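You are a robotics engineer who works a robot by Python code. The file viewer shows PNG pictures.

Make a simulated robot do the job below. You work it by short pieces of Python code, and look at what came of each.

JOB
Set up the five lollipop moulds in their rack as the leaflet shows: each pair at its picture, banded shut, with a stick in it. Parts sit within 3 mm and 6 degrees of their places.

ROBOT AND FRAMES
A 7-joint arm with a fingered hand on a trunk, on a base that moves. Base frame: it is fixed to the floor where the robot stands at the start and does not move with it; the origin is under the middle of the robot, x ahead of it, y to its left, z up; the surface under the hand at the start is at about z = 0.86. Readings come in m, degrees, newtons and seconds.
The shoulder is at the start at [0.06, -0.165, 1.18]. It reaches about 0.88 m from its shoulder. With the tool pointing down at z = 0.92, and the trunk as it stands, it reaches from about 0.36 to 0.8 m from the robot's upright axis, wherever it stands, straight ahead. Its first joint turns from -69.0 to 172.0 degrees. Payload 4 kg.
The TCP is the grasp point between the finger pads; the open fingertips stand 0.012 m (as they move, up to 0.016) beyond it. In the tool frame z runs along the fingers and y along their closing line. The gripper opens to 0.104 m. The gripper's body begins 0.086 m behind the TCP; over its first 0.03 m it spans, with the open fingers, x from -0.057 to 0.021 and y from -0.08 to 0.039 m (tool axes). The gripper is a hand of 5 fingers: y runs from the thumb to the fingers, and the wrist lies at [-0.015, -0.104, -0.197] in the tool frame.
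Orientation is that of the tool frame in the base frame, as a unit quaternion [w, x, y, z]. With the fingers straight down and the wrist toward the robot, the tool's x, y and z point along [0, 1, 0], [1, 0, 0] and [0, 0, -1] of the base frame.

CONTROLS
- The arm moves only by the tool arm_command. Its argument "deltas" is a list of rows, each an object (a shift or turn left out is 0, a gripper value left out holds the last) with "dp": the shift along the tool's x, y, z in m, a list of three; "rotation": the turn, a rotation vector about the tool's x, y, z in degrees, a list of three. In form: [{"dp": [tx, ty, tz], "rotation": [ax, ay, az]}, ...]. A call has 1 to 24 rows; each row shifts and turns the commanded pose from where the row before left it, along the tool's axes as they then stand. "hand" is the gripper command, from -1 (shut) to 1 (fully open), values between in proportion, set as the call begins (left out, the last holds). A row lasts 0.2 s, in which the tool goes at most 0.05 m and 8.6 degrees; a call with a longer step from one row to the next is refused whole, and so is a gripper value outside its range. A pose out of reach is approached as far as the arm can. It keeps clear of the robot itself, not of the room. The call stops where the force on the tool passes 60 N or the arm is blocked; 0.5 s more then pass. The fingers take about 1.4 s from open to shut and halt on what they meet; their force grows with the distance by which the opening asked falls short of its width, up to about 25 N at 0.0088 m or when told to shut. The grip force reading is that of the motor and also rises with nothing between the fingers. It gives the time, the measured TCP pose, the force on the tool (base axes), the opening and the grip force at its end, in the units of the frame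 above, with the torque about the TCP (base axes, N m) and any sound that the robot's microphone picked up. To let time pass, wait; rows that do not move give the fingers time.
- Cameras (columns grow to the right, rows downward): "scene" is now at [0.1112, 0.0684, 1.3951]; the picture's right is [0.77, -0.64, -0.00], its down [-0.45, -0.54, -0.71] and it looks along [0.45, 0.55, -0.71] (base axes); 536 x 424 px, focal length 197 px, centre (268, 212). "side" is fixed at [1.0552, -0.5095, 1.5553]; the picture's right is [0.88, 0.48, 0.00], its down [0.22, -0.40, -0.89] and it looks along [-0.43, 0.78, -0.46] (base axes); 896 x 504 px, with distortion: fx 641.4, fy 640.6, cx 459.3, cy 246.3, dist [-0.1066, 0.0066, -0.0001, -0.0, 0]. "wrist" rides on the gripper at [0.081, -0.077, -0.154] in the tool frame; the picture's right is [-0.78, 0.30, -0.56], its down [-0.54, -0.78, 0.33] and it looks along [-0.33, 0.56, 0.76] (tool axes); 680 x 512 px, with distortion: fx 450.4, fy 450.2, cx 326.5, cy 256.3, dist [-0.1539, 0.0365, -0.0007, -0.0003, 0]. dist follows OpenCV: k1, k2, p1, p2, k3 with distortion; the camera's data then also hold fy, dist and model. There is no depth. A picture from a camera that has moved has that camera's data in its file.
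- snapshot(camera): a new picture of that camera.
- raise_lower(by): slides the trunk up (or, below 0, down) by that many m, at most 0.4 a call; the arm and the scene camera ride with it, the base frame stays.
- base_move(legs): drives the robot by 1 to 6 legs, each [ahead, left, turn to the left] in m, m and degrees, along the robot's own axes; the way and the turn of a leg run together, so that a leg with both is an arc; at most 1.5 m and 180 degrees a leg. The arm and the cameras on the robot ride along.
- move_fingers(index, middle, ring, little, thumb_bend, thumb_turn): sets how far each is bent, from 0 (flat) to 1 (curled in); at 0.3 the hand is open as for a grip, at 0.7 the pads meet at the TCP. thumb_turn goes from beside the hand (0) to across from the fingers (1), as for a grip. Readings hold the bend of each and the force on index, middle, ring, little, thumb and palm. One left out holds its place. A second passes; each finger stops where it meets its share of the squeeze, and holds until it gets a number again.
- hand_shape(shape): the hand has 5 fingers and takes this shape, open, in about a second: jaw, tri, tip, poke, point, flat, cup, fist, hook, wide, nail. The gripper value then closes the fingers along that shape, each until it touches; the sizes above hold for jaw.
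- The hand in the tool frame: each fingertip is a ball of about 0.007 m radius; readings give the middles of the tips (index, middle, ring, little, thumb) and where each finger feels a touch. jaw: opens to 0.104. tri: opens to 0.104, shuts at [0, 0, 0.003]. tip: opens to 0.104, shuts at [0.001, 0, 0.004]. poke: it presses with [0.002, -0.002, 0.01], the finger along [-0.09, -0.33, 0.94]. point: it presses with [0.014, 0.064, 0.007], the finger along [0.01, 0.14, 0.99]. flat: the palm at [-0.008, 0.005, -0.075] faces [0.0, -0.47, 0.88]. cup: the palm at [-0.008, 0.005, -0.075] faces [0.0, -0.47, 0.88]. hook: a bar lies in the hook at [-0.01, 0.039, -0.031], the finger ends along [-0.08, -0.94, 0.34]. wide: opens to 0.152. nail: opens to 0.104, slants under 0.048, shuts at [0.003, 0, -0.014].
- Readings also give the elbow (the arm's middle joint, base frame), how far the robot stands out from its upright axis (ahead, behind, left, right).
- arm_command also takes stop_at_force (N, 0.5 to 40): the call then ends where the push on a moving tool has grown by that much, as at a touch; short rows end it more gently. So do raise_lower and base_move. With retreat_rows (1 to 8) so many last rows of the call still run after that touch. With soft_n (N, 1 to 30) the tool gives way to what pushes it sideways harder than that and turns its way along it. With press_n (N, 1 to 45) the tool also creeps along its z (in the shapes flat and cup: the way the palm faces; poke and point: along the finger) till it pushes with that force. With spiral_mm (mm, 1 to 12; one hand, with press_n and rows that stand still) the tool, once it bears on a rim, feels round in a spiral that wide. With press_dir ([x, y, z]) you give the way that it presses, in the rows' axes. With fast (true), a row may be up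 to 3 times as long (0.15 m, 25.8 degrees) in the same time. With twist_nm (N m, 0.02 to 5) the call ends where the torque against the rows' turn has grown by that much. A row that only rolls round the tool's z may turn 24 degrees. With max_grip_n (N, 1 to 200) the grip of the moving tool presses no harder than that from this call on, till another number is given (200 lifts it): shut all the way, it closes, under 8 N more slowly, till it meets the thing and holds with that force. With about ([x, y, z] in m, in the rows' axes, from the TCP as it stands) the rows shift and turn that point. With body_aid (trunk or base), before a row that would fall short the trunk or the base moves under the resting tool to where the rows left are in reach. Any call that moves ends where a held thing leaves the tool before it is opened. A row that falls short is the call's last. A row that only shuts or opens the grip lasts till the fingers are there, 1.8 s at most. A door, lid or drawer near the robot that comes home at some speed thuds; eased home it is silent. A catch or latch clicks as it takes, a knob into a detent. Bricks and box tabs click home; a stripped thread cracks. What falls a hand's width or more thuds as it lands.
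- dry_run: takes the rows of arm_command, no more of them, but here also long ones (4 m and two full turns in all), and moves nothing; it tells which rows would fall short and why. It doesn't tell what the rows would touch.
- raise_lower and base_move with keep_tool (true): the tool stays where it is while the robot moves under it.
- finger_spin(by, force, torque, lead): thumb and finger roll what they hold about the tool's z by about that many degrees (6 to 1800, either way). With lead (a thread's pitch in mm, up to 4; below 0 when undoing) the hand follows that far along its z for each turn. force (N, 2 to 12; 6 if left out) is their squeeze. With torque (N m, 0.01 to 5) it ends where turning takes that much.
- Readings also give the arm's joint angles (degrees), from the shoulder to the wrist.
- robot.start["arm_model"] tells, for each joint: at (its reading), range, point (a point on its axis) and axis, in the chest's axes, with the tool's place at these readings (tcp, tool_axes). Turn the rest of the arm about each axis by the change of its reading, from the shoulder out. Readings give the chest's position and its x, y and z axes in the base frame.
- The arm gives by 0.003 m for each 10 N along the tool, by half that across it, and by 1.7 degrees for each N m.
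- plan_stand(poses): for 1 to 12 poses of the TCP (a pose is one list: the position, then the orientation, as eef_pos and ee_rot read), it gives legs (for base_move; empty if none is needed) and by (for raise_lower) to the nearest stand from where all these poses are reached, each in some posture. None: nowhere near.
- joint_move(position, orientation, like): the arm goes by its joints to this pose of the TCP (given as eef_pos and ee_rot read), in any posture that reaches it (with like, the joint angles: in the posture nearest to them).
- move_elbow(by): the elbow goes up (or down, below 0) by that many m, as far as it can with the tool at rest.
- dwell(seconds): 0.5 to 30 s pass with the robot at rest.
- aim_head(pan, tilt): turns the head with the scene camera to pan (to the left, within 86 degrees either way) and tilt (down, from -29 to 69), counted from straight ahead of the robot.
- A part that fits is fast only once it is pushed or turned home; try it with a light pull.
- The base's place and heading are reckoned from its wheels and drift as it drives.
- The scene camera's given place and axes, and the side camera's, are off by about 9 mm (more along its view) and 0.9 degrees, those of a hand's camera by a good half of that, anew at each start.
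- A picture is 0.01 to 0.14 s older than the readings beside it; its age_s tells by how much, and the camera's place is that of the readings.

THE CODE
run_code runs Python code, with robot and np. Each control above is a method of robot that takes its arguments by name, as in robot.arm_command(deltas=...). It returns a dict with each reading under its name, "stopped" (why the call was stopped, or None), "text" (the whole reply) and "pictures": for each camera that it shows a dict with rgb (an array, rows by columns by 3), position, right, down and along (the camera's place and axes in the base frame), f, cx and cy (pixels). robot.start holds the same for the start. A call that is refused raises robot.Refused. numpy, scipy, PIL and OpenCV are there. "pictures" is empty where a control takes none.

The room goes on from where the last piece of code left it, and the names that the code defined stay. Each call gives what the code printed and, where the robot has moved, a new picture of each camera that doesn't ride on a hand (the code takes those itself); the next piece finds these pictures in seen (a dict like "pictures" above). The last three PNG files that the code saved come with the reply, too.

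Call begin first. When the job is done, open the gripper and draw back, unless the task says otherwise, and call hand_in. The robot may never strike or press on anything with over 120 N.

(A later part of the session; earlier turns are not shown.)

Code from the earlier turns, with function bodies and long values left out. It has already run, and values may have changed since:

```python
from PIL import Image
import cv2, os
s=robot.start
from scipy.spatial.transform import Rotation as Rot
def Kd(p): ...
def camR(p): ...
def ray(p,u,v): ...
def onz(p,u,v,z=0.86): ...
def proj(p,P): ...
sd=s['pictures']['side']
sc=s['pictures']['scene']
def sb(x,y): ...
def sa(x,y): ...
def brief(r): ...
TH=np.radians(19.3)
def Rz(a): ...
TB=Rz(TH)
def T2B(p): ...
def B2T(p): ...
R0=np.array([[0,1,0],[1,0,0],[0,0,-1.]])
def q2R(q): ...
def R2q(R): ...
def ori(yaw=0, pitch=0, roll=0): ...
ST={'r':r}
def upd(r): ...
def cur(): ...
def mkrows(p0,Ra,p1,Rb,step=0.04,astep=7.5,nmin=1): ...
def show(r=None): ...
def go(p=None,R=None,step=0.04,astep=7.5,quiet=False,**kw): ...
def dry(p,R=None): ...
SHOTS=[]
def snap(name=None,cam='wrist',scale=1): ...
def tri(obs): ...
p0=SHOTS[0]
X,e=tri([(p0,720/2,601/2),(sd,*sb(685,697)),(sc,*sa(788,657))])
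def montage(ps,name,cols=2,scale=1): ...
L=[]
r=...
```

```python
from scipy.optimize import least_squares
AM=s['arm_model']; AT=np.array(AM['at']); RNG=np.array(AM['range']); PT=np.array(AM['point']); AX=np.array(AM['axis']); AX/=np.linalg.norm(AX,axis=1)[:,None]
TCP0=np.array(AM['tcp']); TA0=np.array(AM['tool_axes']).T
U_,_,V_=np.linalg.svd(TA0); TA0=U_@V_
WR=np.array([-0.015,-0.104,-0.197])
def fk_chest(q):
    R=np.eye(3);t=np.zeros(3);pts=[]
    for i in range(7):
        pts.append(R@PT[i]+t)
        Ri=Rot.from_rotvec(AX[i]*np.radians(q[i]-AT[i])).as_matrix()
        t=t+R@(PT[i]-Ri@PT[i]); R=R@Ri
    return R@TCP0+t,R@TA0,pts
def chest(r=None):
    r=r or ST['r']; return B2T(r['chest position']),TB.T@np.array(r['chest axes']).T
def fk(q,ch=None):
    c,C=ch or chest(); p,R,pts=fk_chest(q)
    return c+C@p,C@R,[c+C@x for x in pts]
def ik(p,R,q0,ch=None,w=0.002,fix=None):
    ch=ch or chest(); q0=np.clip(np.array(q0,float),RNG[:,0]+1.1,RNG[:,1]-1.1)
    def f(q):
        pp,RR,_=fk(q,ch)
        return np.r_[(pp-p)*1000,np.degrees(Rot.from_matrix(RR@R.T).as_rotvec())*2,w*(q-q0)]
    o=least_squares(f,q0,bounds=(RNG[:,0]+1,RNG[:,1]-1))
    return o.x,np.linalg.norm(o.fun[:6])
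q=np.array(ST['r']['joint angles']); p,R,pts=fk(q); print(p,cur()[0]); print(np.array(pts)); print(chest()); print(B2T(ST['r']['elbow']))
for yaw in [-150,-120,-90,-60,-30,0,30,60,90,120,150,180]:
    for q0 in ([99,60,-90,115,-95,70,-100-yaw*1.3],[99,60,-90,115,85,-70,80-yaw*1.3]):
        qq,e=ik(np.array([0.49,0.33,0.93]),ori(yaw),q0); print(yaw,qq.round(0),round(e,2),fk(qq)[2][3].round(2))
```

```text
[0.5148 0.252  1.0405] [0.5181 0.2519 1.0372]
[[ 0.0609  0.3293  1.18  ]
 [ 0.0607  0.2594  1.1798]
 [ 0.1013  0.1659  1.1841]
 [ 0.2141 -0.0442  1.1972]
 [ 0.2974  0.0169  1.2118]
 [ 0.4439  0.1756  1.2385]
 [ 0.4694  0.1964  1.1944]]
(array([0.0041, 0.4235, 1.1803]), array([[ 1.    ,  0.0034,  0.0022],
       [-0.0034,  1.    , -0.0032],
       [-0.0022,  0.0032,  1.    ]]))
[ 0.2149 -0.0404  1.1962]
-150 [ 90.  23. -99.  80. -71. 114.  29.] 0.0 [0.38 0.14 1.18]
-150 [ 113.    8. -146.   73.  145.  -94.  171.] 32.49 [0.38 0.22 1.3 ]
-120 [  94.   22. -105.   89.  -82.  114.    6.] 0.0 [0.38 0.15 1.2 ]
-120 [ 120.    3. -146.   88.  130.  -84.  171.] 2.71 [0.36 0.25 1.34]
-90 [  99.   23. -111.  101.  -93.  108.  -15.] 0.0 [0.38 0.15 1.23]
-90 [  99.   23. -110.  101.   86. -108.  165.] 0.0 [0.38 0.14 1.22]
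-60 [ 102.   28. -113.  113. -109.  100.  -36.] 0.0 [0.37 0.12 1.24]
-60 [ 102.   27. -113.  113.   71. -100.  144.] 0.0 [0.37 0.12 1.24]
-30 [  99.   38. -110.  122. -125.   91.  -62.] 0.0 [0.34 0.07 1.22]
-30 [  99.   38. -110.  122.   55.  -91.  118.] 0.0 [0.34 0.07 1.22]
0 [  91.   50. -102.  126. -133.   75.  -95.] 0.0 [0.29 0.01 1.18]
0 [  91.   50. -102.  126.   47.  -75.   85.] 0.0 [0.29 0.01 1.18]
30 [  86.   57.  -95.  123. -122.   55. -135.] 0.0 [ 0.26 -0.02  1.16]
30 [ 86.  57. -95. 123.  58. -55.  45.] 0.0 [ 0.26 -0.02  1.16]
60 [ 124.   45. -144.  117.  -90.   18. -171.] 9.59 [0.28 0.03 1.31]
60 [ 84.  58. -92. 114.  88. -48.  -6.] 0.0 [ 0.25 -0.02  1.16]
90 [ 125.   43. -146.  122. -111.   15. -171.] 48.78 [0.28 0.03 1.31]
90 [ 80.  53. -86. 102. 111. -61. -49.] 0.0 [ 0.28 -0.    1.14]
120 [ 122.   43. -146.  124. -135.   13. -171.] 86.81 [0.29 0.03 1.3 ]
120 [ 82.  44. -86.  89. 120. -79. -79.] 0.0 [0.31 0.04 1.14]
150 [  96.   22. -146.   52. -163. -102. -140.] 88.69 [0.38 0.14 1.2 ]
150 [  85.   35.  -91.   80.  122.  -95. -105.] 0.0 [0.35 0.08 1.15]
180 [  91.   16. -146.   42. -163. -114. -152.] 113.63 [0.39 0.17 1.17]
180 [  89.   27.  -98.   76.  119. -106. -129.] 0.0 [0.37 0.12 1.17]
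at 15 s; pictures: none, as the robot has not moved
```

```python
r=go([0.44,0.22,1.15],ori(30))
q=np.array(ST['r']['joint angles'])
pt=np.array([0.44,0.22,1.15]);Rt=ori(60)
qq,e=ik(pt,Rt,[q[0],q[1],q[2],q[3],88,-50,0]);print(qq,e)
CAMT=np.array([0.081,-0.077,-0.154])
for a in np.linspace(0,1,11):
    p,R,pts=fk(q+(qq-q)*a); print(p.round(2),(p+R@CAMT).round(2),pts[6].round(2))
```

```text
t 18.5 stop None p [0.4381 0.2195 1.1505] ypr [30.  -0.2 -0.3] F [1.2 1.1 0.7] open 0.0977 gf 0.1 ff [0.1, 0.0, 0.0, 0.0, 0.0, 0.1] J [108.4, 75.0, -76.7, 122.6, -82.0, 78.3, -159.2]
[106.1141  72.6643 -78.0742 111.4618 116.1557 -77.9895 -16.5766] 0.00012611556467445682
[0.44 0.22 1.15] [0.33 0.25 1.3 ] [0.38 0.17 1.3 ]
[0.41 0.31 1.2 ] [0.33 0.26 1.36] [0.38 0.19 1.31]
[0.39 0.36 1.28] [0.36 0.23 1.42] [0.38 0.2  1.33]
[0.41 0.36 1.38] [0.4  0.19 1.44] [0.38 0.2  1.35]
[0.45 0.33 1.45] [0.45 0.14 1.43] [0.39 0.19 1.36]
[0.51 0.27 1.47] [0.48 0.11 1.37] [0.41 0.18 1.37]
[0.57 0.21 1.43] [0.48 0.11 1.31] [0.43 0.16 1.37]
[0.6  0.18 1.35] [0.45 0.13 1.26] [0.44 0.15 1.35]
[0.59 0.18 1.26] [0.4  0.16 1.24] [0.44 0.15 1.33]
[0.53 0.2  1.18] [0.36 0.18 1.26] [0.43 0.15 1.31]
[0.44 0.22 1.15] [0.33 0.19 1.3 ] [0.42 0.15 1.3 ]
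at 18 s; pictures: scene, side
```

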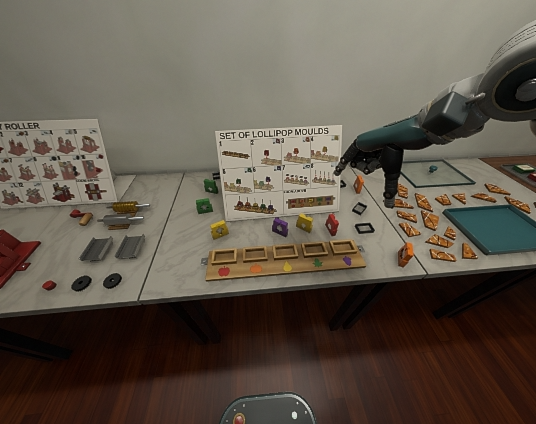

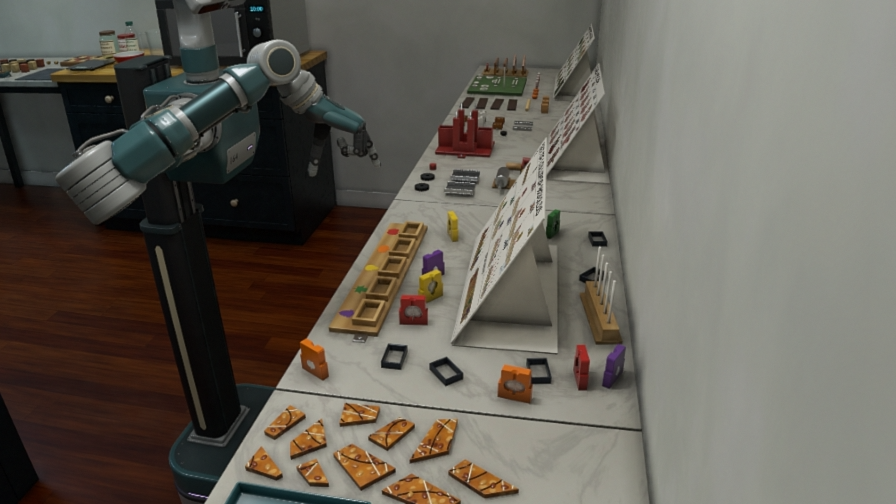

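```python
def jmove(p,R,like):
    r=upd(robot.joint_move(position=[float(x) for x in T2B(p)],orientation=R2q(TB@R),like=[float(x) for x in like])); show(r); return r
try:
    r=jmove(pt,Rt,qq)
except robot.Refused as e: print('refused',e)
```

```text
t 25.6 stop None p [0.4392 0.2196 1.1502] ypr [59.9  0.1 -0. ] F [-0.1 -0.1  0.6] open 0.0977 gf 0.1 ff [0.1, 0.0, 0.0, 0.0, 0.1, 0.0] J [100.9, 72.9, -71.8, 112.5, 115.0, -79.3, -15.4]
at 26 s; pictures: scene, side
```

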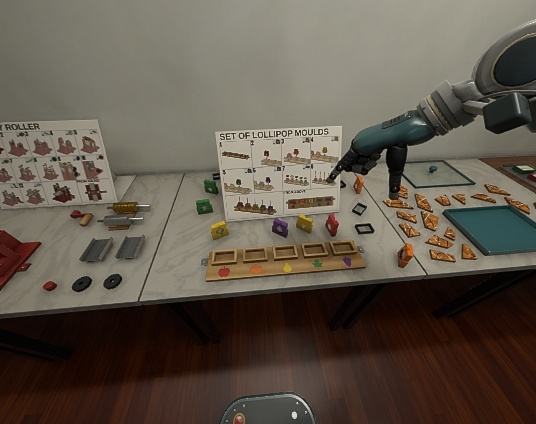

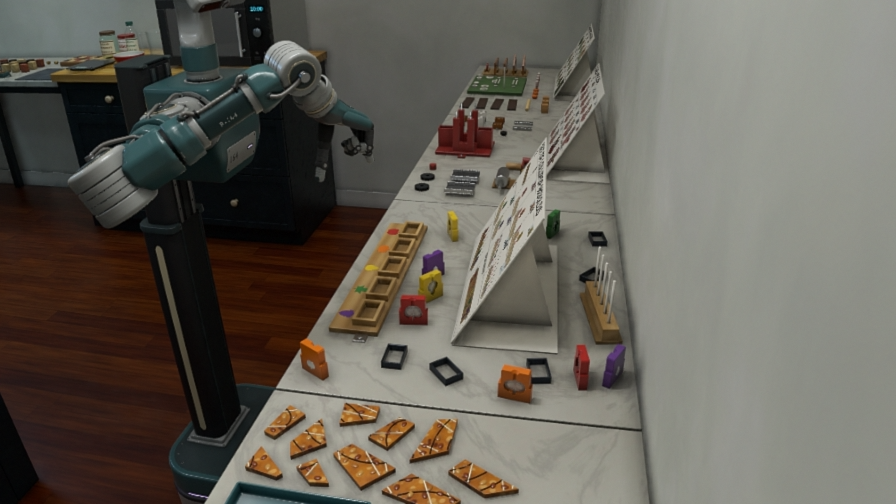

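```python
def sgo(p=None,R=None,**kw):
    p0,Ra=cur(); p=p0 if p is None else np.array(p,float); R=Ra if R is None else R
    t=dry(p,R).split('\n')[0]
    if not t.startswith('every'):
        raise RuntimeError('NOT REACHABLE: '+t)
    return go(p,R,**kw)
L=[]
for pp,R in [([0.46,0.25,1.10],ori(90)),([0.48,0.20,0.99],ori(90)),([0.48,0.30,0.99],ori(90)),([0.50,0.40,0.99],ori(90)),([0.50,0.48,1.00],ori(90)),([0.50,0.42,1.03],ori(125))]:
    r=sgo(pp,R); L.append(snap())
montage(L,'w.png')
```

```text
t 29.1 stop None p [0.4604 0.2499 1.1012] ypr [90.  -0.2 -0. ] F [0.1 0.3 0.1] open 0.0977 gf 0.0 ff [0.0, 0.0, 0.0, 0.0, 0.0, 0.1] J [96.8, 63.3, -76.9, 102.4, 124.8, -82.7, -46.9]
shot 6
t 30.8 stop None p [0.4811 0.2002 0.9899] ypr [89.9  0.2  0.2] F [0.5 0.2 0.2] open 0.0977 gf 0.1 ff [0.0, 0.0, 0.0, 0.1, 0.0, 0.0] J [81.7, 67.3, -78.5, 98.1, 119.5, -76.1, -62.4]
shot 7
t 32.0 stop None p [0.4814 0.3012 0.9912] ypr [89.8 -0.2 -0.2] F [0.3 0.1 0. ] open 0.0977 gf 0.0 ff [0.1, 0.0, 0.0, 0.0, 0.0, 0.1] J [85.2, 58.2, -82.0, 104.6, 114.9, -68.0, -48.2]
shot 8
t 33.5 stop None p [0.4952 0.4012 0.9875] ypr [90.  -0.   0.2] F [ 0.6 -0.2 -0.5] open 0.0977 gf 0.0 ff [0.1, 0.0, 0.0, 0.0, 0.0, 0.1] J [88.8, 43.8, -85.6, 101.2, 111.3, -63.1, -37.5]
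shot 9
t 34.5 stop None p [0.5028 0.4775 0.9996] ypr [90.3  0.  -0.1] F [-0.1  0.1 -0.4] open 0.0977 gf 0.1 ff [0.0, 0.0, 0.0, 0.1, 0.0, 0.0] J [90.4, 32.2, -86.6, 96.9, 107.8, -60.7, -29.8]
shot 10
t 36.0 stop None p [0.4988 0.4222 1.0298] ypr [125.    0.1  -0.2] F [-0.1 -0.2 -0.5] open 0.0977 gf 0.1 ff [0.0, 0.0, 0.0, 0.1, 0.0, 0.1] J [87.4, 30.6, -78.4, 84.8, 121.3, -87.1, -69.4]
shot 11
at 36 s; pictures: scene, side, w.png
```

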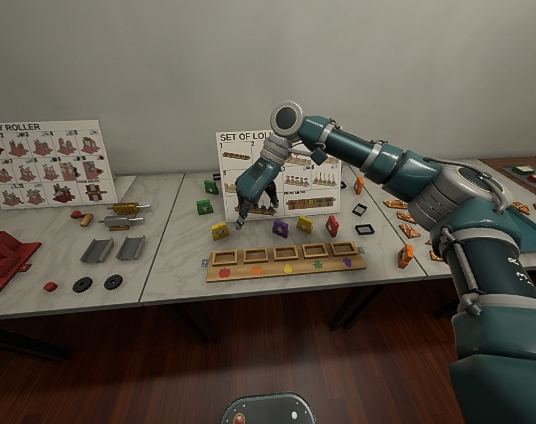

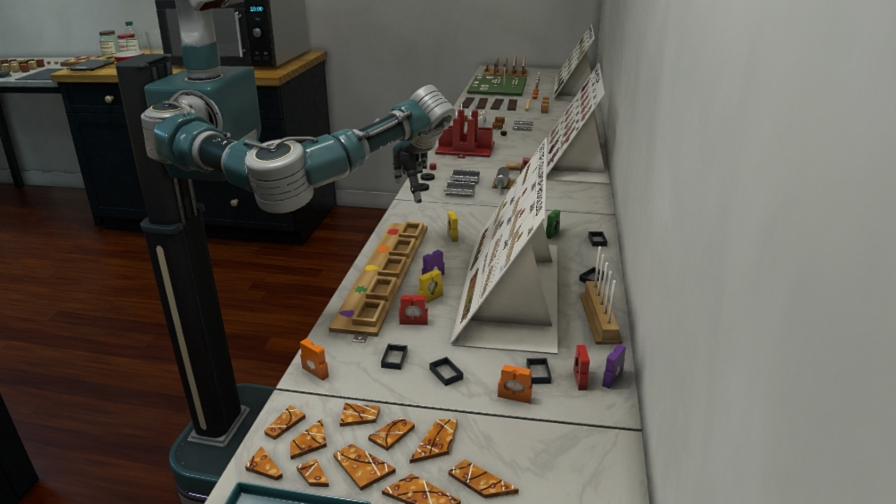

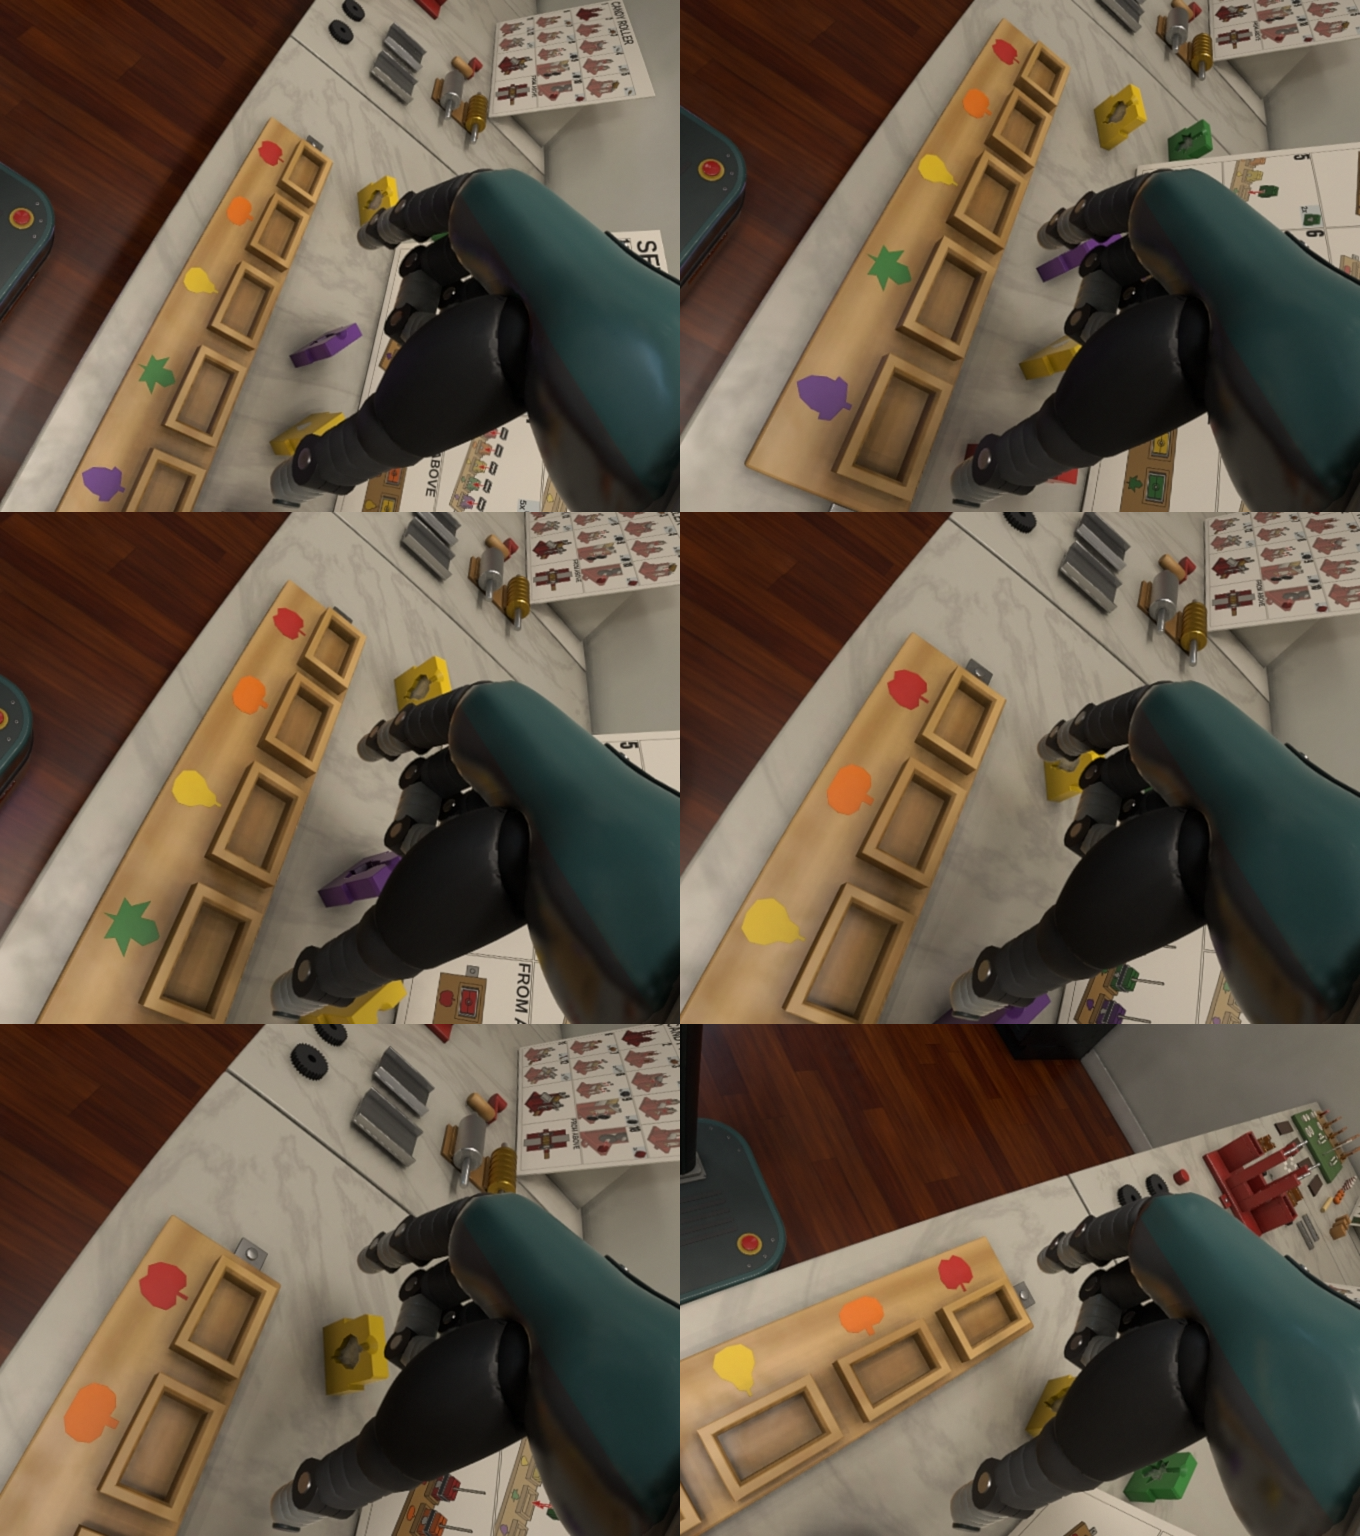

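```python
for p in SHOTS:
    R=q2R(p['q']); print(p['id'],R.T@(p['position']-p['tcp']),Rot.from_matrix(R.T@camR(p)).as_rotvec(degrees=True),p['age_s'])
r=sgo([0.50,0.32,1.0],ori(110))
for i in range(5):
    r=upd(robot.dwell(seconds=0.5)); show(r)
```

```text
0 [ 0.0824 -0.0764 -0.1551] [-38.6132  38.6141 143.6537] 0.051
1 [ 0.0816 -0.0758 -0.1561] [-38.4755  38.2989 143.7051] 0.048
2 [ 0.0818 -0.0772 -0.1552] [-38.4328  38.5976 143.5223] 0.025
3 [ 0.0821 -0.0775 -0.1546] [-38.602   38.3659 143.6514] 0.052
4 [ 0.0834 -0.0764 -0.1542] [-38.7727  38.3912 143.6521] 0.043
5 [ 0.0812 -0.0769 -0.1549] [-38.6788  38.6008 143.5877] 0.032
6 [ 0.0809 -0.0763 -0.1536] [-38.5304  38.482  143.5998] 0.028
7 [ 0.0812 -0.0771 -0.1537] [-38.5353  38.5724 143.5833] 0.04
8 [ 0.0821 -0.0768 -0.1527] [-38.634   38.3407 143.6317] 0.031
9 [ 0.0813 -0.0778 -0.1552] [-38.4967  38.5379 143.5824] 0.033
10 [ 0.0815 -0.0762 -0.1539] [-38.5842  38.3606 143.7123] 0.031
11 [ 0.081  -0.0768 -0.1548] [-38.5247  38.5467 143.5102] 0.053
t 39.0 stop None p [0.5003 0.3189 1.0007] ypr [110.   -0.4   0.2] F [0.5 1.1 0.9] open 0.0977 gf 0.0 ff [0.1, 0.1, 0.0, 0.1, 0.0, 0.0] J [82.9, 47.4, -77.4, 91.8, 119.5, -82.4, -66.6]
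t 39.5 stop None p [0.5004 0.3189 1.0011] ypr [110.1  -0.1   0.3] F [-0.6  0.8  0.1] open 0.0977 gf 0.1 ff [0.0, 0.1, 0.0, 0.1, 0.0, 0.1] J [83.0, 47.4, -77.4, 91.8, 119.5, -82.6, -66.6]
t 40.0 stop None p [0.5006 0.319  1.0012] ypr [110.1  -0.1   0.3] F [ 0.6 -0.3 -0.2] open 0.0977 gf 0.1 ff [0.1, 0.1, 0.0, 0.0, 0.1, 0.0] J [83.0, 47.4, -77.4, 91.8, 119.5, -82.6, -66.6]
t 40.5 stop None p [0.5005 0.3191 1.0012] ypr [110.1  -0.1   0.3] F [ 0.3  0.5 -0.8] open 0.0977 gf 0.0 ff [0.0, 0.0, 0.0, 0.0, 0.0, 0.1] J [83.0, 47.4, -77.4, 91.8, 119.5, -82.6, -66.6]
t 41.0 stop None p [0.5005 0.3191 1.0011] ypr [110.1  -0.1   0.3] F [-0.2  0.5 -0.3] open 0.0977 gf 0.0 ff [0.0, 0.1, 0.0, 0.0, 0.0, 0.1] J [83.0, 47.4, -77.4, 91.8, 119.5, -82.6, -66.6]
t 41.5 stop None p [0.5005 0.3191 1.0011] ypr [110.1  -0.1   0.3] F [-0.1 -1.4  1.1] open 0.0977 gf 0.1 ff [0.1, 0.0, 0.0, 0.0, 0.1, 0.1] J [83.0, 47.4, -77.4, 91.8, 119.5, -82.6, -66.6]
at 42 s; pictures: scene, side
```

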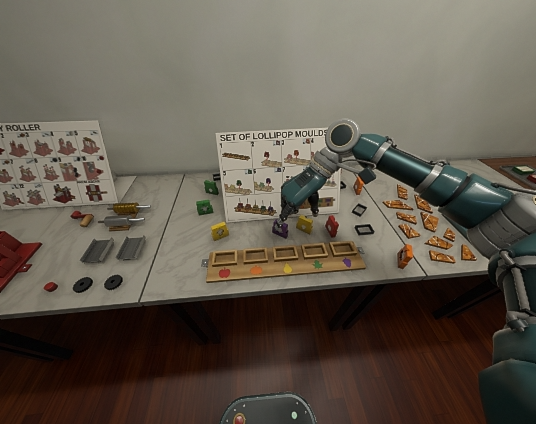

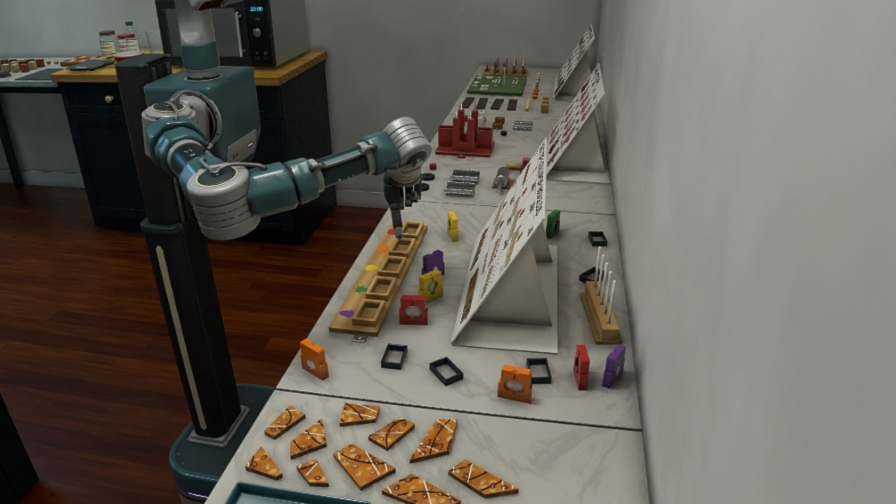

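```python
# nominal mount from mean
Ms=[(q2R(p['q']).T@(p['position']-p['tcp']),Rot.from_matrix(q2R(p['q']).T@camR(p))) for p in SHOTS]
p=s['pictures']['wrist']; Rs=q2R(s['ee_rot']); print(Rs.T@(p['position']-np.array(s['eef_pos'])),Rot.from_matrix(Rs.T@camR(p)).as_rotvec(degrees=True))
MT0=np.array([0.081,-0.077,-0.154]); MR0=Rot.concatenate([m[1] for m in Ms]).mean().as_matrix()
def orth(R):
    U,_,V=np.linalg.svd(R); return U@V
def nomcam(p): return B2T(p['position']),orth(TB.T@camR(p))
# hand mask
def handmask():
    m=np.ones((512,680),np.uint8)*255
    poly=np.array([(340,225),(370,195),(440,165),(505,160),(560,190),(610,220),(680,265),(680,512),(520,512),(520,425),(440,455),(380,480),(330,512),(260,512),(262,460),(300,425),(360,385),(375,330),(365,270),(345,255)])
    cv2.fillPoly(m,[poly],0); return m
HM=handmask()
sift=cv2.SIFT_create(nfeatures=4000,contrastThreshold=0.012)
KW,DW=Kd(SHOTS[0])
def und(uv): return cv2.undistortPointsIter(np.asarray(uv,float).reshape(-1,1,2),KW,DW,None,None,(3,30,1e-9))[:,0]
def feats(p):
    if 'kp' not in p:
        g=cv2.cvtColor(p['rgb'],cv2.COLOR_RGB2GRAY)
        k,d=sift.detectAndCompute(g,HM)
        p['kp']=np.array([x.pt for x in k])-0.25; d=np.sqrt(d/d.sum(1,keepdims=True)); p['des']=d.astype(np.float32); p['kn']=und(p['kp'])
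    return p['kp'],p['des']
def match(a,b,tol=12):
    feats(a);feats(b)
    m=cv2.BFMatcher().knnMatch(a['des'],b['des'],k=2)
    ij=np.array([(x.queryIdx,x.trainIdx) for x,y in m if x.distance<0.75*y.distance]).reshape(-1,2)
    if len(ij)<8: return ij[:0]
    ca,Ra=nomcam(a);cb,Rb=nomcam(b)
    da=np.c_[a['kn'][ij[:,0]],np.ones(len(ij))]@Ra.T; db=np.c_[b['kn'][ij[:,1]],np.ones(len(ij))]@Rb.T
    n=np.cross(cb-ca,da); n/=np.linalg.norm(n,axis=1)[:,None]
    e=np.abs((n*db).sum(1))/np.linalg.norm(db,axis=1)*450
    ij=ij[e<tol]
    if len(ij)<10: return ij[:0]
    E,inl=cv2.findEssentialMat(a['kn'][ij[:,0]],b['kn'][ij[:,1]],np.eye(3),cv2.RANSAC,0.999,1.0/450)
    return ij[inl[:,0]>0]
import itertools,time
t=time.time()
PAIRS={}
for a,b in itertools.combinations(range(len(SHOTS)),2):
    if (a,b)==(4,5): continue
    m=match(SHOTS[a],SHOTS[b])
    if len(m)>=10: PAIRS[a,b]=m
print({k:len(v) for k,v in PAIRS.items()},time.time()-t)
```

```text
[ 0.0835 -0.0767 -0.1548] [-38.6771  38.7743 143.6322]
{(0, 1): 293, (0, 2): 272, (0, 3): 304, (0, 4): 236, (0, 5): 247, (0, 6): 74, (0, 7): 40, (0, 8): 25, (0, 9): 28, (0, 10): 22, (1, 2): 324, (1, 3): 231, (1, 4): 228, (1, 5): 216, (1, 6): 38, (1, 7): 18, (1, 9): 20, (1, 10): 19, (2, 3): 271, (2, 4): 195, (2, 5): 189, (2, 6): 12, (2, 7): 15, (2, 8): 13, (2, 9): 32, (2, 10): 24, (3, 4): 366, (3, 5): 378, (3, 6): 36, (3, 7): 19, (3, 8): 31, (3, 9): 30, (3, 10): 31, (4, 6): 47, (4, 7): 42, (4, 8): 50, (4, 9): 50, (4, 10): 36, (4, 11): 12, (5, 6): 39, (5, 7): 45, (5, 8): 46, (5, 9): 46, (5, 10): 31, (5, 11): 13, (6, 7): 205, (6, 8): 249, (6, 9): 268, (6, 10): 225, (6, 11): 28, (7, 8): 245, (7, 9): 125, (7, 10): 75, (7, 11): 14, (8, 9): 271, (8, 10): 167, (8, 11): 18, (9, 10): 318, (9, 11): 28, (10, 11): 21} 3.8199548721313477
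at 42 s; pictures: none, as the robot has not moved
```

```python
from scipy.sparse import lil_matrix
def build_tracks(PAIRS):
    par={}
    def find(x):
        while par.setdefault(x,x)!=x:
            par[x]=par[par[x]]; x=par[x]
        return x
    for (a,b),m in PAIRS.items():
        for i,j in m: par[find((a,int(i)))]=find((b,int(j)))
    T={}
    for x in list(par): T.setdefault(find(x),[]).append(x)
    return [sorted(t) for t in T.values() if len(set(a for a,_ in t))==len(t) and len(t)>=2]
def trin(cs,ds):
    A=np.zeros((3,3));b=np.zeros(3)
    for o,d in zip(cs,ds):
        d=d/np.linalg.norm(d);M=np.eye(3)-np.outer(d,d);A+=M;b+=M@o
    return np.linalg.solve(A+1e-9*np.eye(3),b)
def run_ba(ids,tracks,basepose,sp=0.001,sr=0.15,iters=12,verbose=True):
    # basepose(p)->(c,R) nominal camera; unknown: mount corr (6, camera frame), per shot corr(6)
    N=len(ids); ix={a:i for i,a in enumerate(ids)}
    C0=np.array([basepose(SHOTS[a])[0] for a in ids]);Rn=np.array([basepose(SHOTS[a])[1] for a in ids])
    X=[];ob=[]
    for t in tracks:
        t=[x for x in t if x[0] in ix]
        if len(t)<3: continue
        cs=[C0[ix[a]] for a,i in t]; ds=[Rn[ix[a]]@np.r_[SHOTS[a]['kn'][i],1] for a,i in t]
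        P=trin(cs,ds); dn=np.array([d/np.linalg.norm(d) for d in ds])
        if (dn@dn.T).min()>np.cos(np.radians(6)): continue
        e=[]
        for a,i in t:
            Q=Rn[ix[a]].T@(P-C0[ix[a]]); e.append(np.linalg.norm(Q[:2]/Q[2]-SHOTS[a]['kn'][i])*450 if Q[2]>0.05 else 99)
        if max(e)>12 or P[2]<0.8: continue
        for a,i in t: ob.append((ix[a],len(X),*SHOTS[a]['kn'][i]))
        X.append(P)
    X=np.array(X);ob=np.array(ob);ci=ob[:,0].astype(int);pi=ob[:,1].astype(int);uv=ob[:,2:]
    def cams(x):
        m=x[:6];d=x[6:].reshape(N,6)
        Rm=Rot.from_rotvec(m[3:]).as_matrix()
        C=C0+Rn@m[:3]+d[:,:3]; R=Rot.from_rotvec(d[:,3:]).as_matrix()@Rn@Rm
        return C,R
    def res(x,X):
        C,R=cams(x);Q=np.einsum('nji,nj->ni',R[ci],X[pi]-C[ci]); return (Q[:,:2]/Q[:,2:]-uv)*450
    x=np.zeros(6+6*N); pw=np.r_[[1/0.006]*3,[1/np.radians(0.6)]*3,np.tile([1/sp]*3+[1/np.radians(sr)]*3,N)]
    M=len(X)
    for it in range(iters):
        r0=res(x,X);e=np.linalg.norm(r0,axis=1); c=max(0.5,4*0.6**it); w=1/(1+(e/c)**2)/0.4**2
        Jc=np.stack([(res(x+1e-6*np.eye(len(x))[k],X)-r0)/1e-6 for k in range(len(x))],2)
        Jp=np.stack([(res(x,X+1e-6*np.eye(3)[k])-r0)/1e-6 for k in range(3)],2)
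        Jf=Jc.reshape(-1,len(x));wf=np.repeat(w,2)
        A=(Jf*wf[:,None]).T@Jf+np.diag(pw**2); g=(Jf*wf[:,None]).T@r0.ravel()+pw**2*x
        V=np.zeros((M,3,3));np.add.at(V,pi,np.einsum('n,nki,nkj->nij',w,Jp,Jp));V+=np.eye(3)*1e-1
        W=np.zeros((M,len(x),3));np.add.at(W,pi,np.einsum('n,nki,nkj->nij',w,Jc,Jp))
        gp=np.zeros((M,3));np.add.at(gp,pi,np.einsum('n,nki,nk->ni',w,Jp,r0))
        Vi=np.linalg.inv(V);WV=W@Vi
        S=A-np.einsum('mik,mjk->ij',WV,W,optimize=True);gs=g-np.einsum('mik,mk->i',WV,gp)
        dx=-np.linalg.solve(S,gs);dX=-np.einsum('mij,mj->mi',Vi,gp+np.einsum('mki,k->mi',W,dx))
        x=x+dx;X=X+dX
    e=np.linalg.norm(res(x,X),axis=1); sd_=np.sqrt(np.diag(np.linalg.inv(S)))
    if verbose:
        print('pts',M,'obs',len(e),'med',np.median(e));print('mount mm',(x[:3]*1000).round(2),'deg',np.degrees(x[3:6]).round(3),'sd',(sd_[:3]*1000).round(2),np.degrees(sd_[3:6]).round(3))
        for a,d in zip(ids,x[6:].reshape(N,6)): print(a,(d[:3]*1000).round(2),np.degrees(d[3:]).round(2))
    return x,X,cams(x),ob,e
def tcpcam(p):
    R=TB.T@q2R(p['q']); return B2T(p['tcp'])+R@MT0,R@MR0
tr=build_tracks(PAIRS)
o1=run_ba(list(range(12)),tr,nomcam)
o2=run_ba(list(range(12)),tr,tcpcam)
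```

```text
pts 868 obs 3498 med 0.1527694446905726
mount mm [-4.53 -0.66 -1.68] deg [-0.185  0.024 -0.078] sd [2.07 1.53 2.79] [0.123 0.106 0.159]
0 [-0.7  -0.43 -0.43] [ 0.03 -0.    0.02]
1 [ 0.52 -0.17 -1.01] [ 0.03 -0.02  0.04]
2 [-0.37  0.33 -0.22] [-0.04  0.03  0.  ]
3 [1.19 0.03 0.02] [ 0.04 -0.    0.01]
4 [ 0.13 -0.25  0.97] [-0.03  0.01  0.02]
5 [-0.61  0.45  0.42] [-0.    0.1  -0.06]
6 [ 0.11  0.25 -0.06] [ 0.04  0.05 -0.04]
7 [-0.19 -0.32 -0.02] [ 0.01 -0.03 -0.11]
8 [-0.64  0.05  0.65] [ 0.02 -0.09  0.07]
9 [ 0.97 -0.02 -0.58] [-0.02 -0.1   0.  ]
10 [-0.66  0.64  0.13] [ 0.01 -0.01  0.02]
11 [ 0.23 -0.55  0.13] [-0.02  0.05  0.03]
pts 865 obs 3486 med 0.15346182822719567
mount mm [-5.37 -0.77 -1.23] deg [-0.229  0.006 -0.055] sd [2.06 1.52 2.77] [0.123 0.106 0.16 ]
0 [ 0.02 -0.12  0.06] [ 0.03 -0.12 -0.01]
1 [ 0.75 -0.53  0.48] [0.05 0.09 0.01]
2 [-0.93  0.15  0.3 ] [-0.02 -0.02  0.14]
3 [ 0.43 -0.14  0.12] [-0.03  0.04 -0.03]
4 [-0.55  1.1   0.68] [-0.14 -0.05 -0.08]
5 [-0.29 -0.17  0.8 ] [ 0.03 -0.01 -0.07]
6 [ 0.74  0.85 -0.94] [ 0.03  0.09 -0.01]
7 [ 0.05 -0.57 -0.57] [ 0.07  0.03 -0.08]
8 [-1.12  0.01 -0.99] [-0.07 -0.11  0.03]
9 [ 1.28 -1.09  0.16] [-0.   -0.03  0.05]
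10 [-0.54  1.   -0.43] [-0.08  0.02 -0.07]
11 [ 0.16 -0.48  0.33] [0.03 0.07 0.12]
at 42 s; pictures: none, as the robot has not moved
```

```python
def settle(t=0.5): return upd(robot.dwell(seconds=t))
L=[]
for pp,R in [([0.50,0.28,1.02],ori(90,pitch=25)),([0.50,0.30,1.02],ori(90,pitch=0,roll=25)),([0.50,0.30,1.02],ori(70,pitch=0,roll=-25)),([0.50,0.33,1.02],ori(60,pitch=-25)),([0.48,0.33,1.03],ori(20,pitch=25)),([0.47,0.33,1.03],ori(0,roll=20)),([0.47,0.35,1.03],ori(-30,roll=0)),([0.48,0.30,1.03],ori(-50,roll=-15))]:
    try:
        r=sgo(pp,R); settle(); L.append(snap())
    except RuntimeError as e: print(e)
montage(L,'w.png',cols=3,scale=0.7)
```

```text
t 44.9 stop None p [0.4983 0.2794 1.0206] ypr [89.7 25.1 -0. ] F [ 0.4  0.5 -0.4] open 0.0977 gf 0.0 ff [0.0, 0.1, 0.0, 0.0, 0.0, 0.0] J [93.0, 46.9, -84.9, 100.5, 100.1, -87.1, -35.8]
shot 12
t 46.9 stop None p [0.5006 0.3012 1.0191] ypr [90. -0. 25.] F [-1.1 -0.5  1.1] open 0.0977 gf 0.1 ff [0.0, 0.0, 0.1, 0.1, 0.0, 0.0] J [82.6, 43.8, -77.4, 78.4, 126.6, -91.6, -45.1]
shot 13
t 49.4 stop None p [0.4985 0.3014 1.0209] ypr [ 69.9  -0.1 -25.3] F [ 0.4 -0.9 -1. ] open 0.0977 gf 0.1 ff [0.1, 0.0, 0.0, 0.0, 0.0, 0.0] J [85.9, 65.0, -81.5, 125.8, 74.2, -54.2, -13.2]
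shot 14
t 51.3 stop None p [0.5036 0.3267 1.02  ] ypr [ 59.8 -24.8   0.1] F [1.2 0.  0.7] open 0.0977 gf 0.0 ff [0.0, 0.0, 0.0, 0.0, 0.0, 0.1] J [70.2, 69.6, -73.1, 117.8, 104.7, -32.3, -24.7]
shot 15
t 54.2 stop None p [0.4777 0.3307 1.0299] ypr [20.6 24.8  0.1] F [-0.3 -0.3  0. ] open 0.0977 gf 0.0 ff [0.0, 0.1, 0.1, 0.0, 0.1, 0.1] J [92.2, 44.6, -82.8, 109.3, 85.8, -89.0, 43.9]
shot 16
t 56.3 stop None p [0.4698 0.3306 1.0301] ypr [-0.6 -0.2 19.9] F [ 0.1  0.9 -0.5] open 0.0977 gf 0.0 ff [0.0, 0.0, 0.1, 0.1, 0.0, 0.0] J [81.6, 64.0, -77.7, 132.8, 60.0, -66.9, 80.2]
shot 17
t 58.2 stop None p [0.469  0.3507 1.0287] ypr [-29.8   0.2  -0. ] F [-0.2  0.2 -0.4] open 0.0977 gf 0.1 ff [0.0, 0.0, 0.1, 0.1, 0.0, 0.1] J [92.8, 37.3, -87.5, 126.1, 60.3, -108.4, 112.3]
shot 18
t 60.0 stop None p [0.4802 0.3002 1.0312] ypr [-50.3   0.2 -14.8] F [-0.4 -0.8 -0.8] open 0.0977 gf 0.0 ff [0.0, 0.0, 0.0, 0.0, 0.0, 0.1] J [106.7, 31.5, -103.3, 111.4, 79.0, -113.5, 119.4]
shot 19
at 60 s; pictures: scene, side, w.png
```

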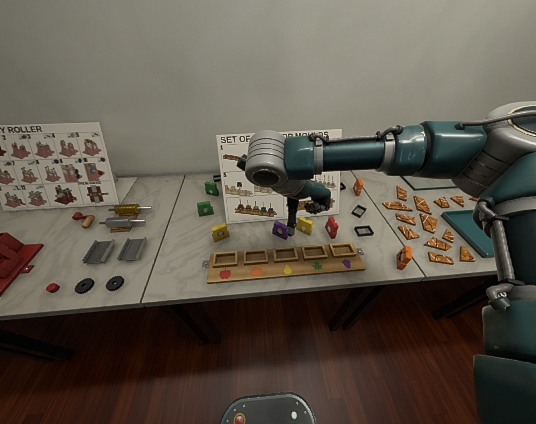

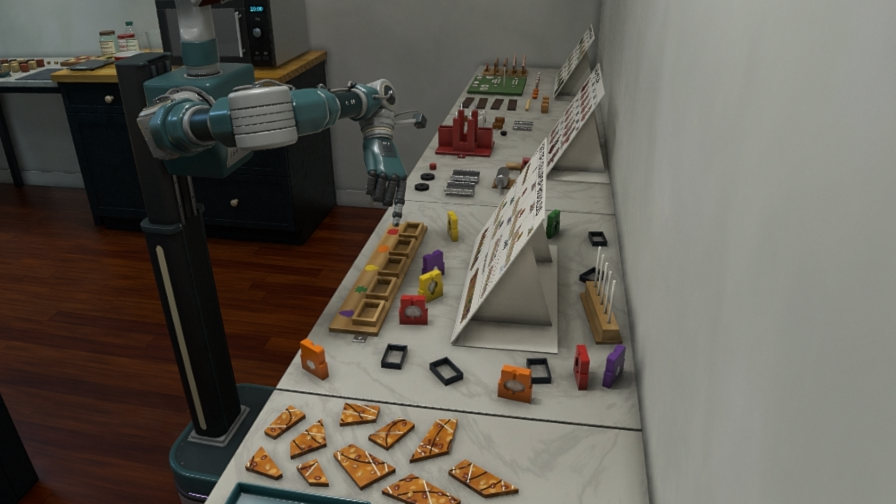

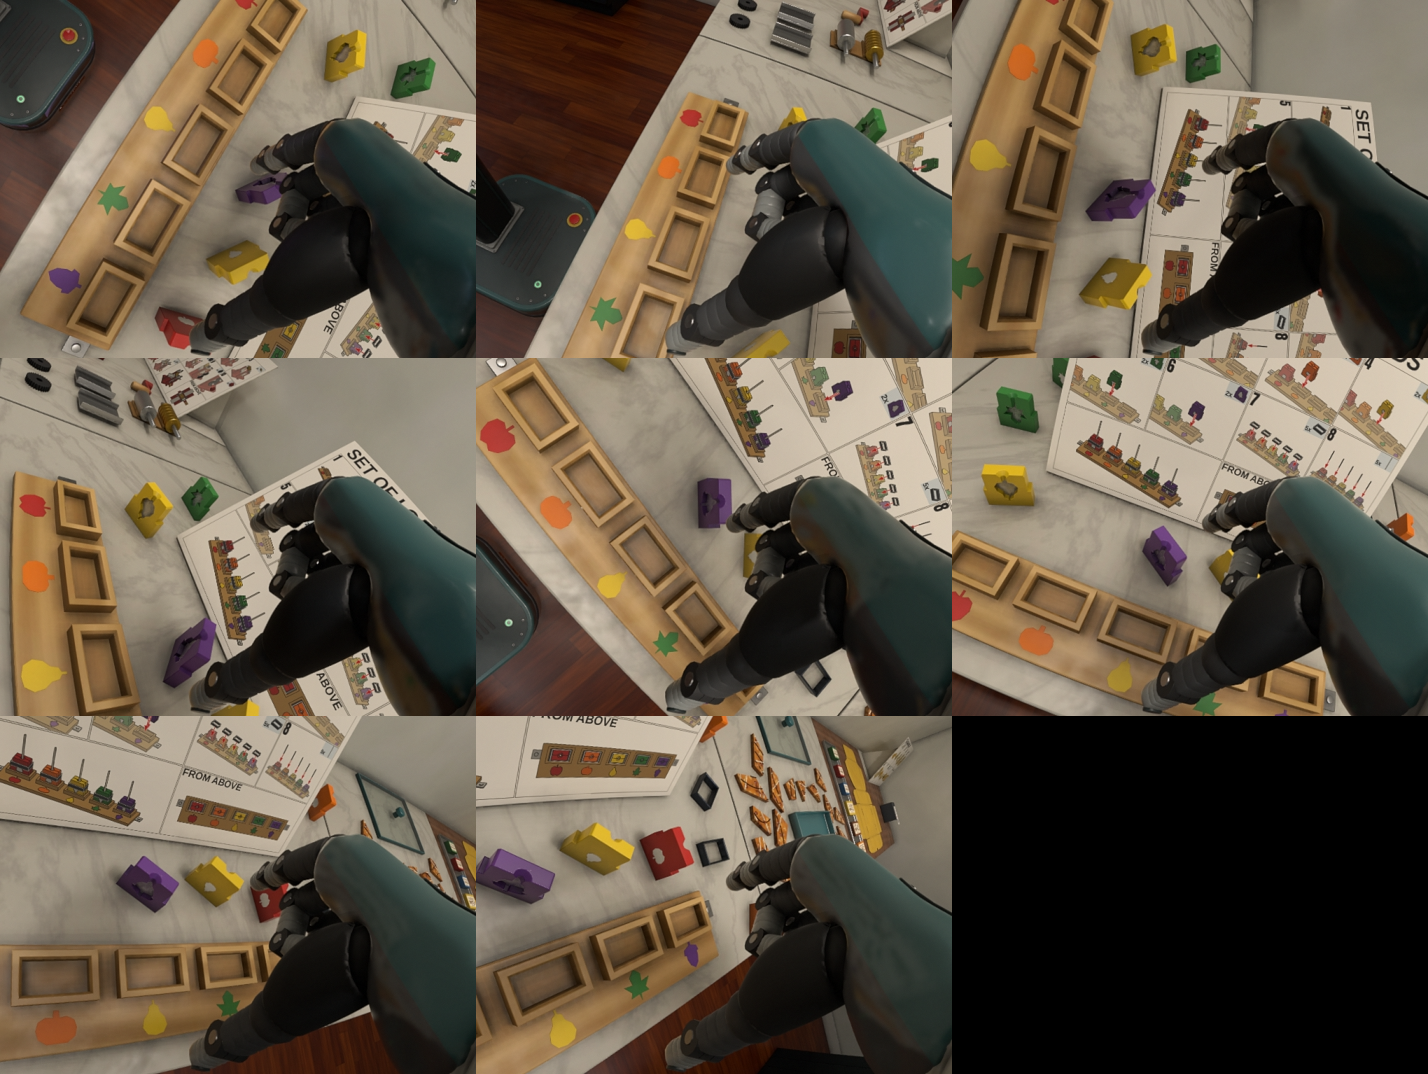

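```python
for a,b in itertools.combinations(range(len(SHOTS)),2):
    if b<12: continue
    m=match(SHOTS[a],SHOTS[b])
    if len(m)>=10: PAIRS[a,b]=m
tr=build_tracks(PAIRS)
def avgcam(p):
    c1,R1=nomcam(p);c2,R2=tcpcam(p); return (c1+c2)/2,orth(R1+R2)
o1=run_ba(list(range(20)),tr,avgcam,sp=0.0006,sr=0.07)
X=o1[1]; h=np.histogram(X[:,2],bins=np.arange(0.84,0.90,0.001)); print(list(zip(h[1].round(3),h[0])))
def crop(p,box,sc=4):
    x0,y0,x1,y1=box; return cv2.resize(p['rgb'][y0:y1,x0:x1],None,fx=sc,fy=sc,interpolation=cv2.INTER_CUBIC)
Image.fromarray(crop(SHOTS[18],(0,240,340,480),4)).save('a.png')
montage([crop(SHOTS[19],(0,130,340,300),4),crop(SHOTS[12],(330,20,670,190),4)],'b.png',cols=1)
```

```text
pts 1368 obs 6309 med 0.18434249025835503
mount mm [-5.98 -0.5  -0.32] deg [-0.235  0.076 -0.01 ] sd [0.36 0.29 0.52] [0.039 0.034 0.05 ]
0 [-0.44 -0.02 -0.05] [ 0.05 -0.03 -0.02]
1 [ 0.15 -0.22 -0.4 ] [0.04 0.03 0.02]
2 [-0.83  0.28  0.01] [-0.02  0.03  0.05]
3 [ 0.72 -0.15  0.07] [ 0.02  0.04 -0.01]
4 [-0.29  0.28  0.78] [-0.07 -0.01 -0.03]
5 [-0.53  0.02  0.57] [ 0.03  0.06 -0.06]
6 [ 0.24  0.52 -0.23] [ 0.01  0.07 -0.03]
7 [ 0.02 -0.53 -0.36] [ 0.05  0.05 -0.09]
8 [-0.69 -0.04 -0.05] [-0.03 -0.06  0.05]
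9 [ 1.26 -0.43 -0.12] [-0.03 -0.06  0.03]
10 [-0.4   0.91 -0.07] [-0.05  0.01 -0.03]
11 [ 0.2  -0.46  0.29] [-0.01  0.02  0.03]
12 [-0.35 -0.03 -0.15] [ 0.05 -0.04  0.02]
13 [ 0.17  0.41 -0.07] [ 0.03  0.   -0.02]
14 [ 0.88 -0.61 -0.34] [ 0.   -0.03  0.03]
15 [-0.78  0.79 -0.36] [-0.   -0.02 -0.  ]
16 [0.18 0.26 0.03] [-0.04  0.02  0.01]
17 [-0.08 -0.43  0.2 ] [-0.01 -0.08  0.05]
18 [ 0.53 -0.65  0.27] [ 0.   -0.02 -0.03]
19 [ 0.05  0.11 -0.02] [-0.03  0.02  0.05]
[(np.float64(0.84), np.int64(0)), (np.float64(0.841), np.int64(0)), (np.float64(0.842), np.int64(0)), (np.float64(0.843), np.int64(0)), (np.float64(0.844), np.int64(0)), (np.float64(0.845), np.int64(0)), (np.float64(0.846), np.int64(0)), (np.float64(0.847), np.int64(0)), (np.float64(0.848), np.int64(0)), (np.float64(0.849), np.int64(0)), (np.float64(0.85), np.int64(0)), (np.float64(0.851), np.int64(0)), (np.float64(0.852), np.int64(0)), (np.float64(0.853), np.int64(1)), (np.float64(0.854), np.int64(0)), (np.float64(0.855), np.int64(2)), (np.float64(0.856), np.int64(2)), (np.float64(0.857), np.int64(4)), (np.float64(0.858), np.int64(10)), (np.float64(0.859), np.int64(30)), (np.float64(0.86), np.int64(54)), (np.float64(0.861), np.int64(19)), (np.float64(0.862), np.int64(10)), (np.float64(0.863), np.int64(8)), (np.float64(0.864), np.int64(11)), (np.float64(0.865), np.int64(5)), (np.float64(0.866), np.int64(10)), (np.float64(0.867), np.int64(6)), (np.float64(0.868), np.int64(3)), (np.float64(0.869), np.int64(6)), (np.float64(0.87), np.int64(10)), (np.float64(0.871), np.int64(17)), (np.float64(0.872), np.int64(61)), (np.float64(0.873), np.int64(24)), (np.float64(0.874), np.int64(11)), (np.float64(0.875), np.int64(8)), (np.float64(0.876), np.int64(5)), (np.float64(0.877), np.int64(7)), (np.float64(0.878), np.int64(10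)), (np.float64(0.879), np.int64(10)), (np.float64(0.88), np.int64(7)), (np.float64(0.881), np.int64(5)), (np.float64(0.882), np.int64(9)), (np.float64(0.883), np.int64(13)), (np.float64(0.884), np.int64(6)), (np.float64(0.885), np.int64(17)), (np.float64(0.886), np.int64(15)), (np.float64(0.887), np.int64(12)), (np.float64(0.888), np.int64(9)), (np.float64(0.889), np.int64(5)), (np.float64(0.89), np.int64(8)), (np.float64(0.891), np.int64(8)), (np.float64(0.892), np.int64(10)), (np.float64(0.893), np.int64(10)), (np.float64(0.894), np.int64(10)), (np.float64(0.895), np.int64(4)), (np.float64(0.896), np.int64(7)), (np.float64(0.897), np.int64(8)), (np.float64(0.898), np.int64(8)), (np.float64(0.899), np.int64(5))]
at 60 s; pictures: a.png, b.png
```

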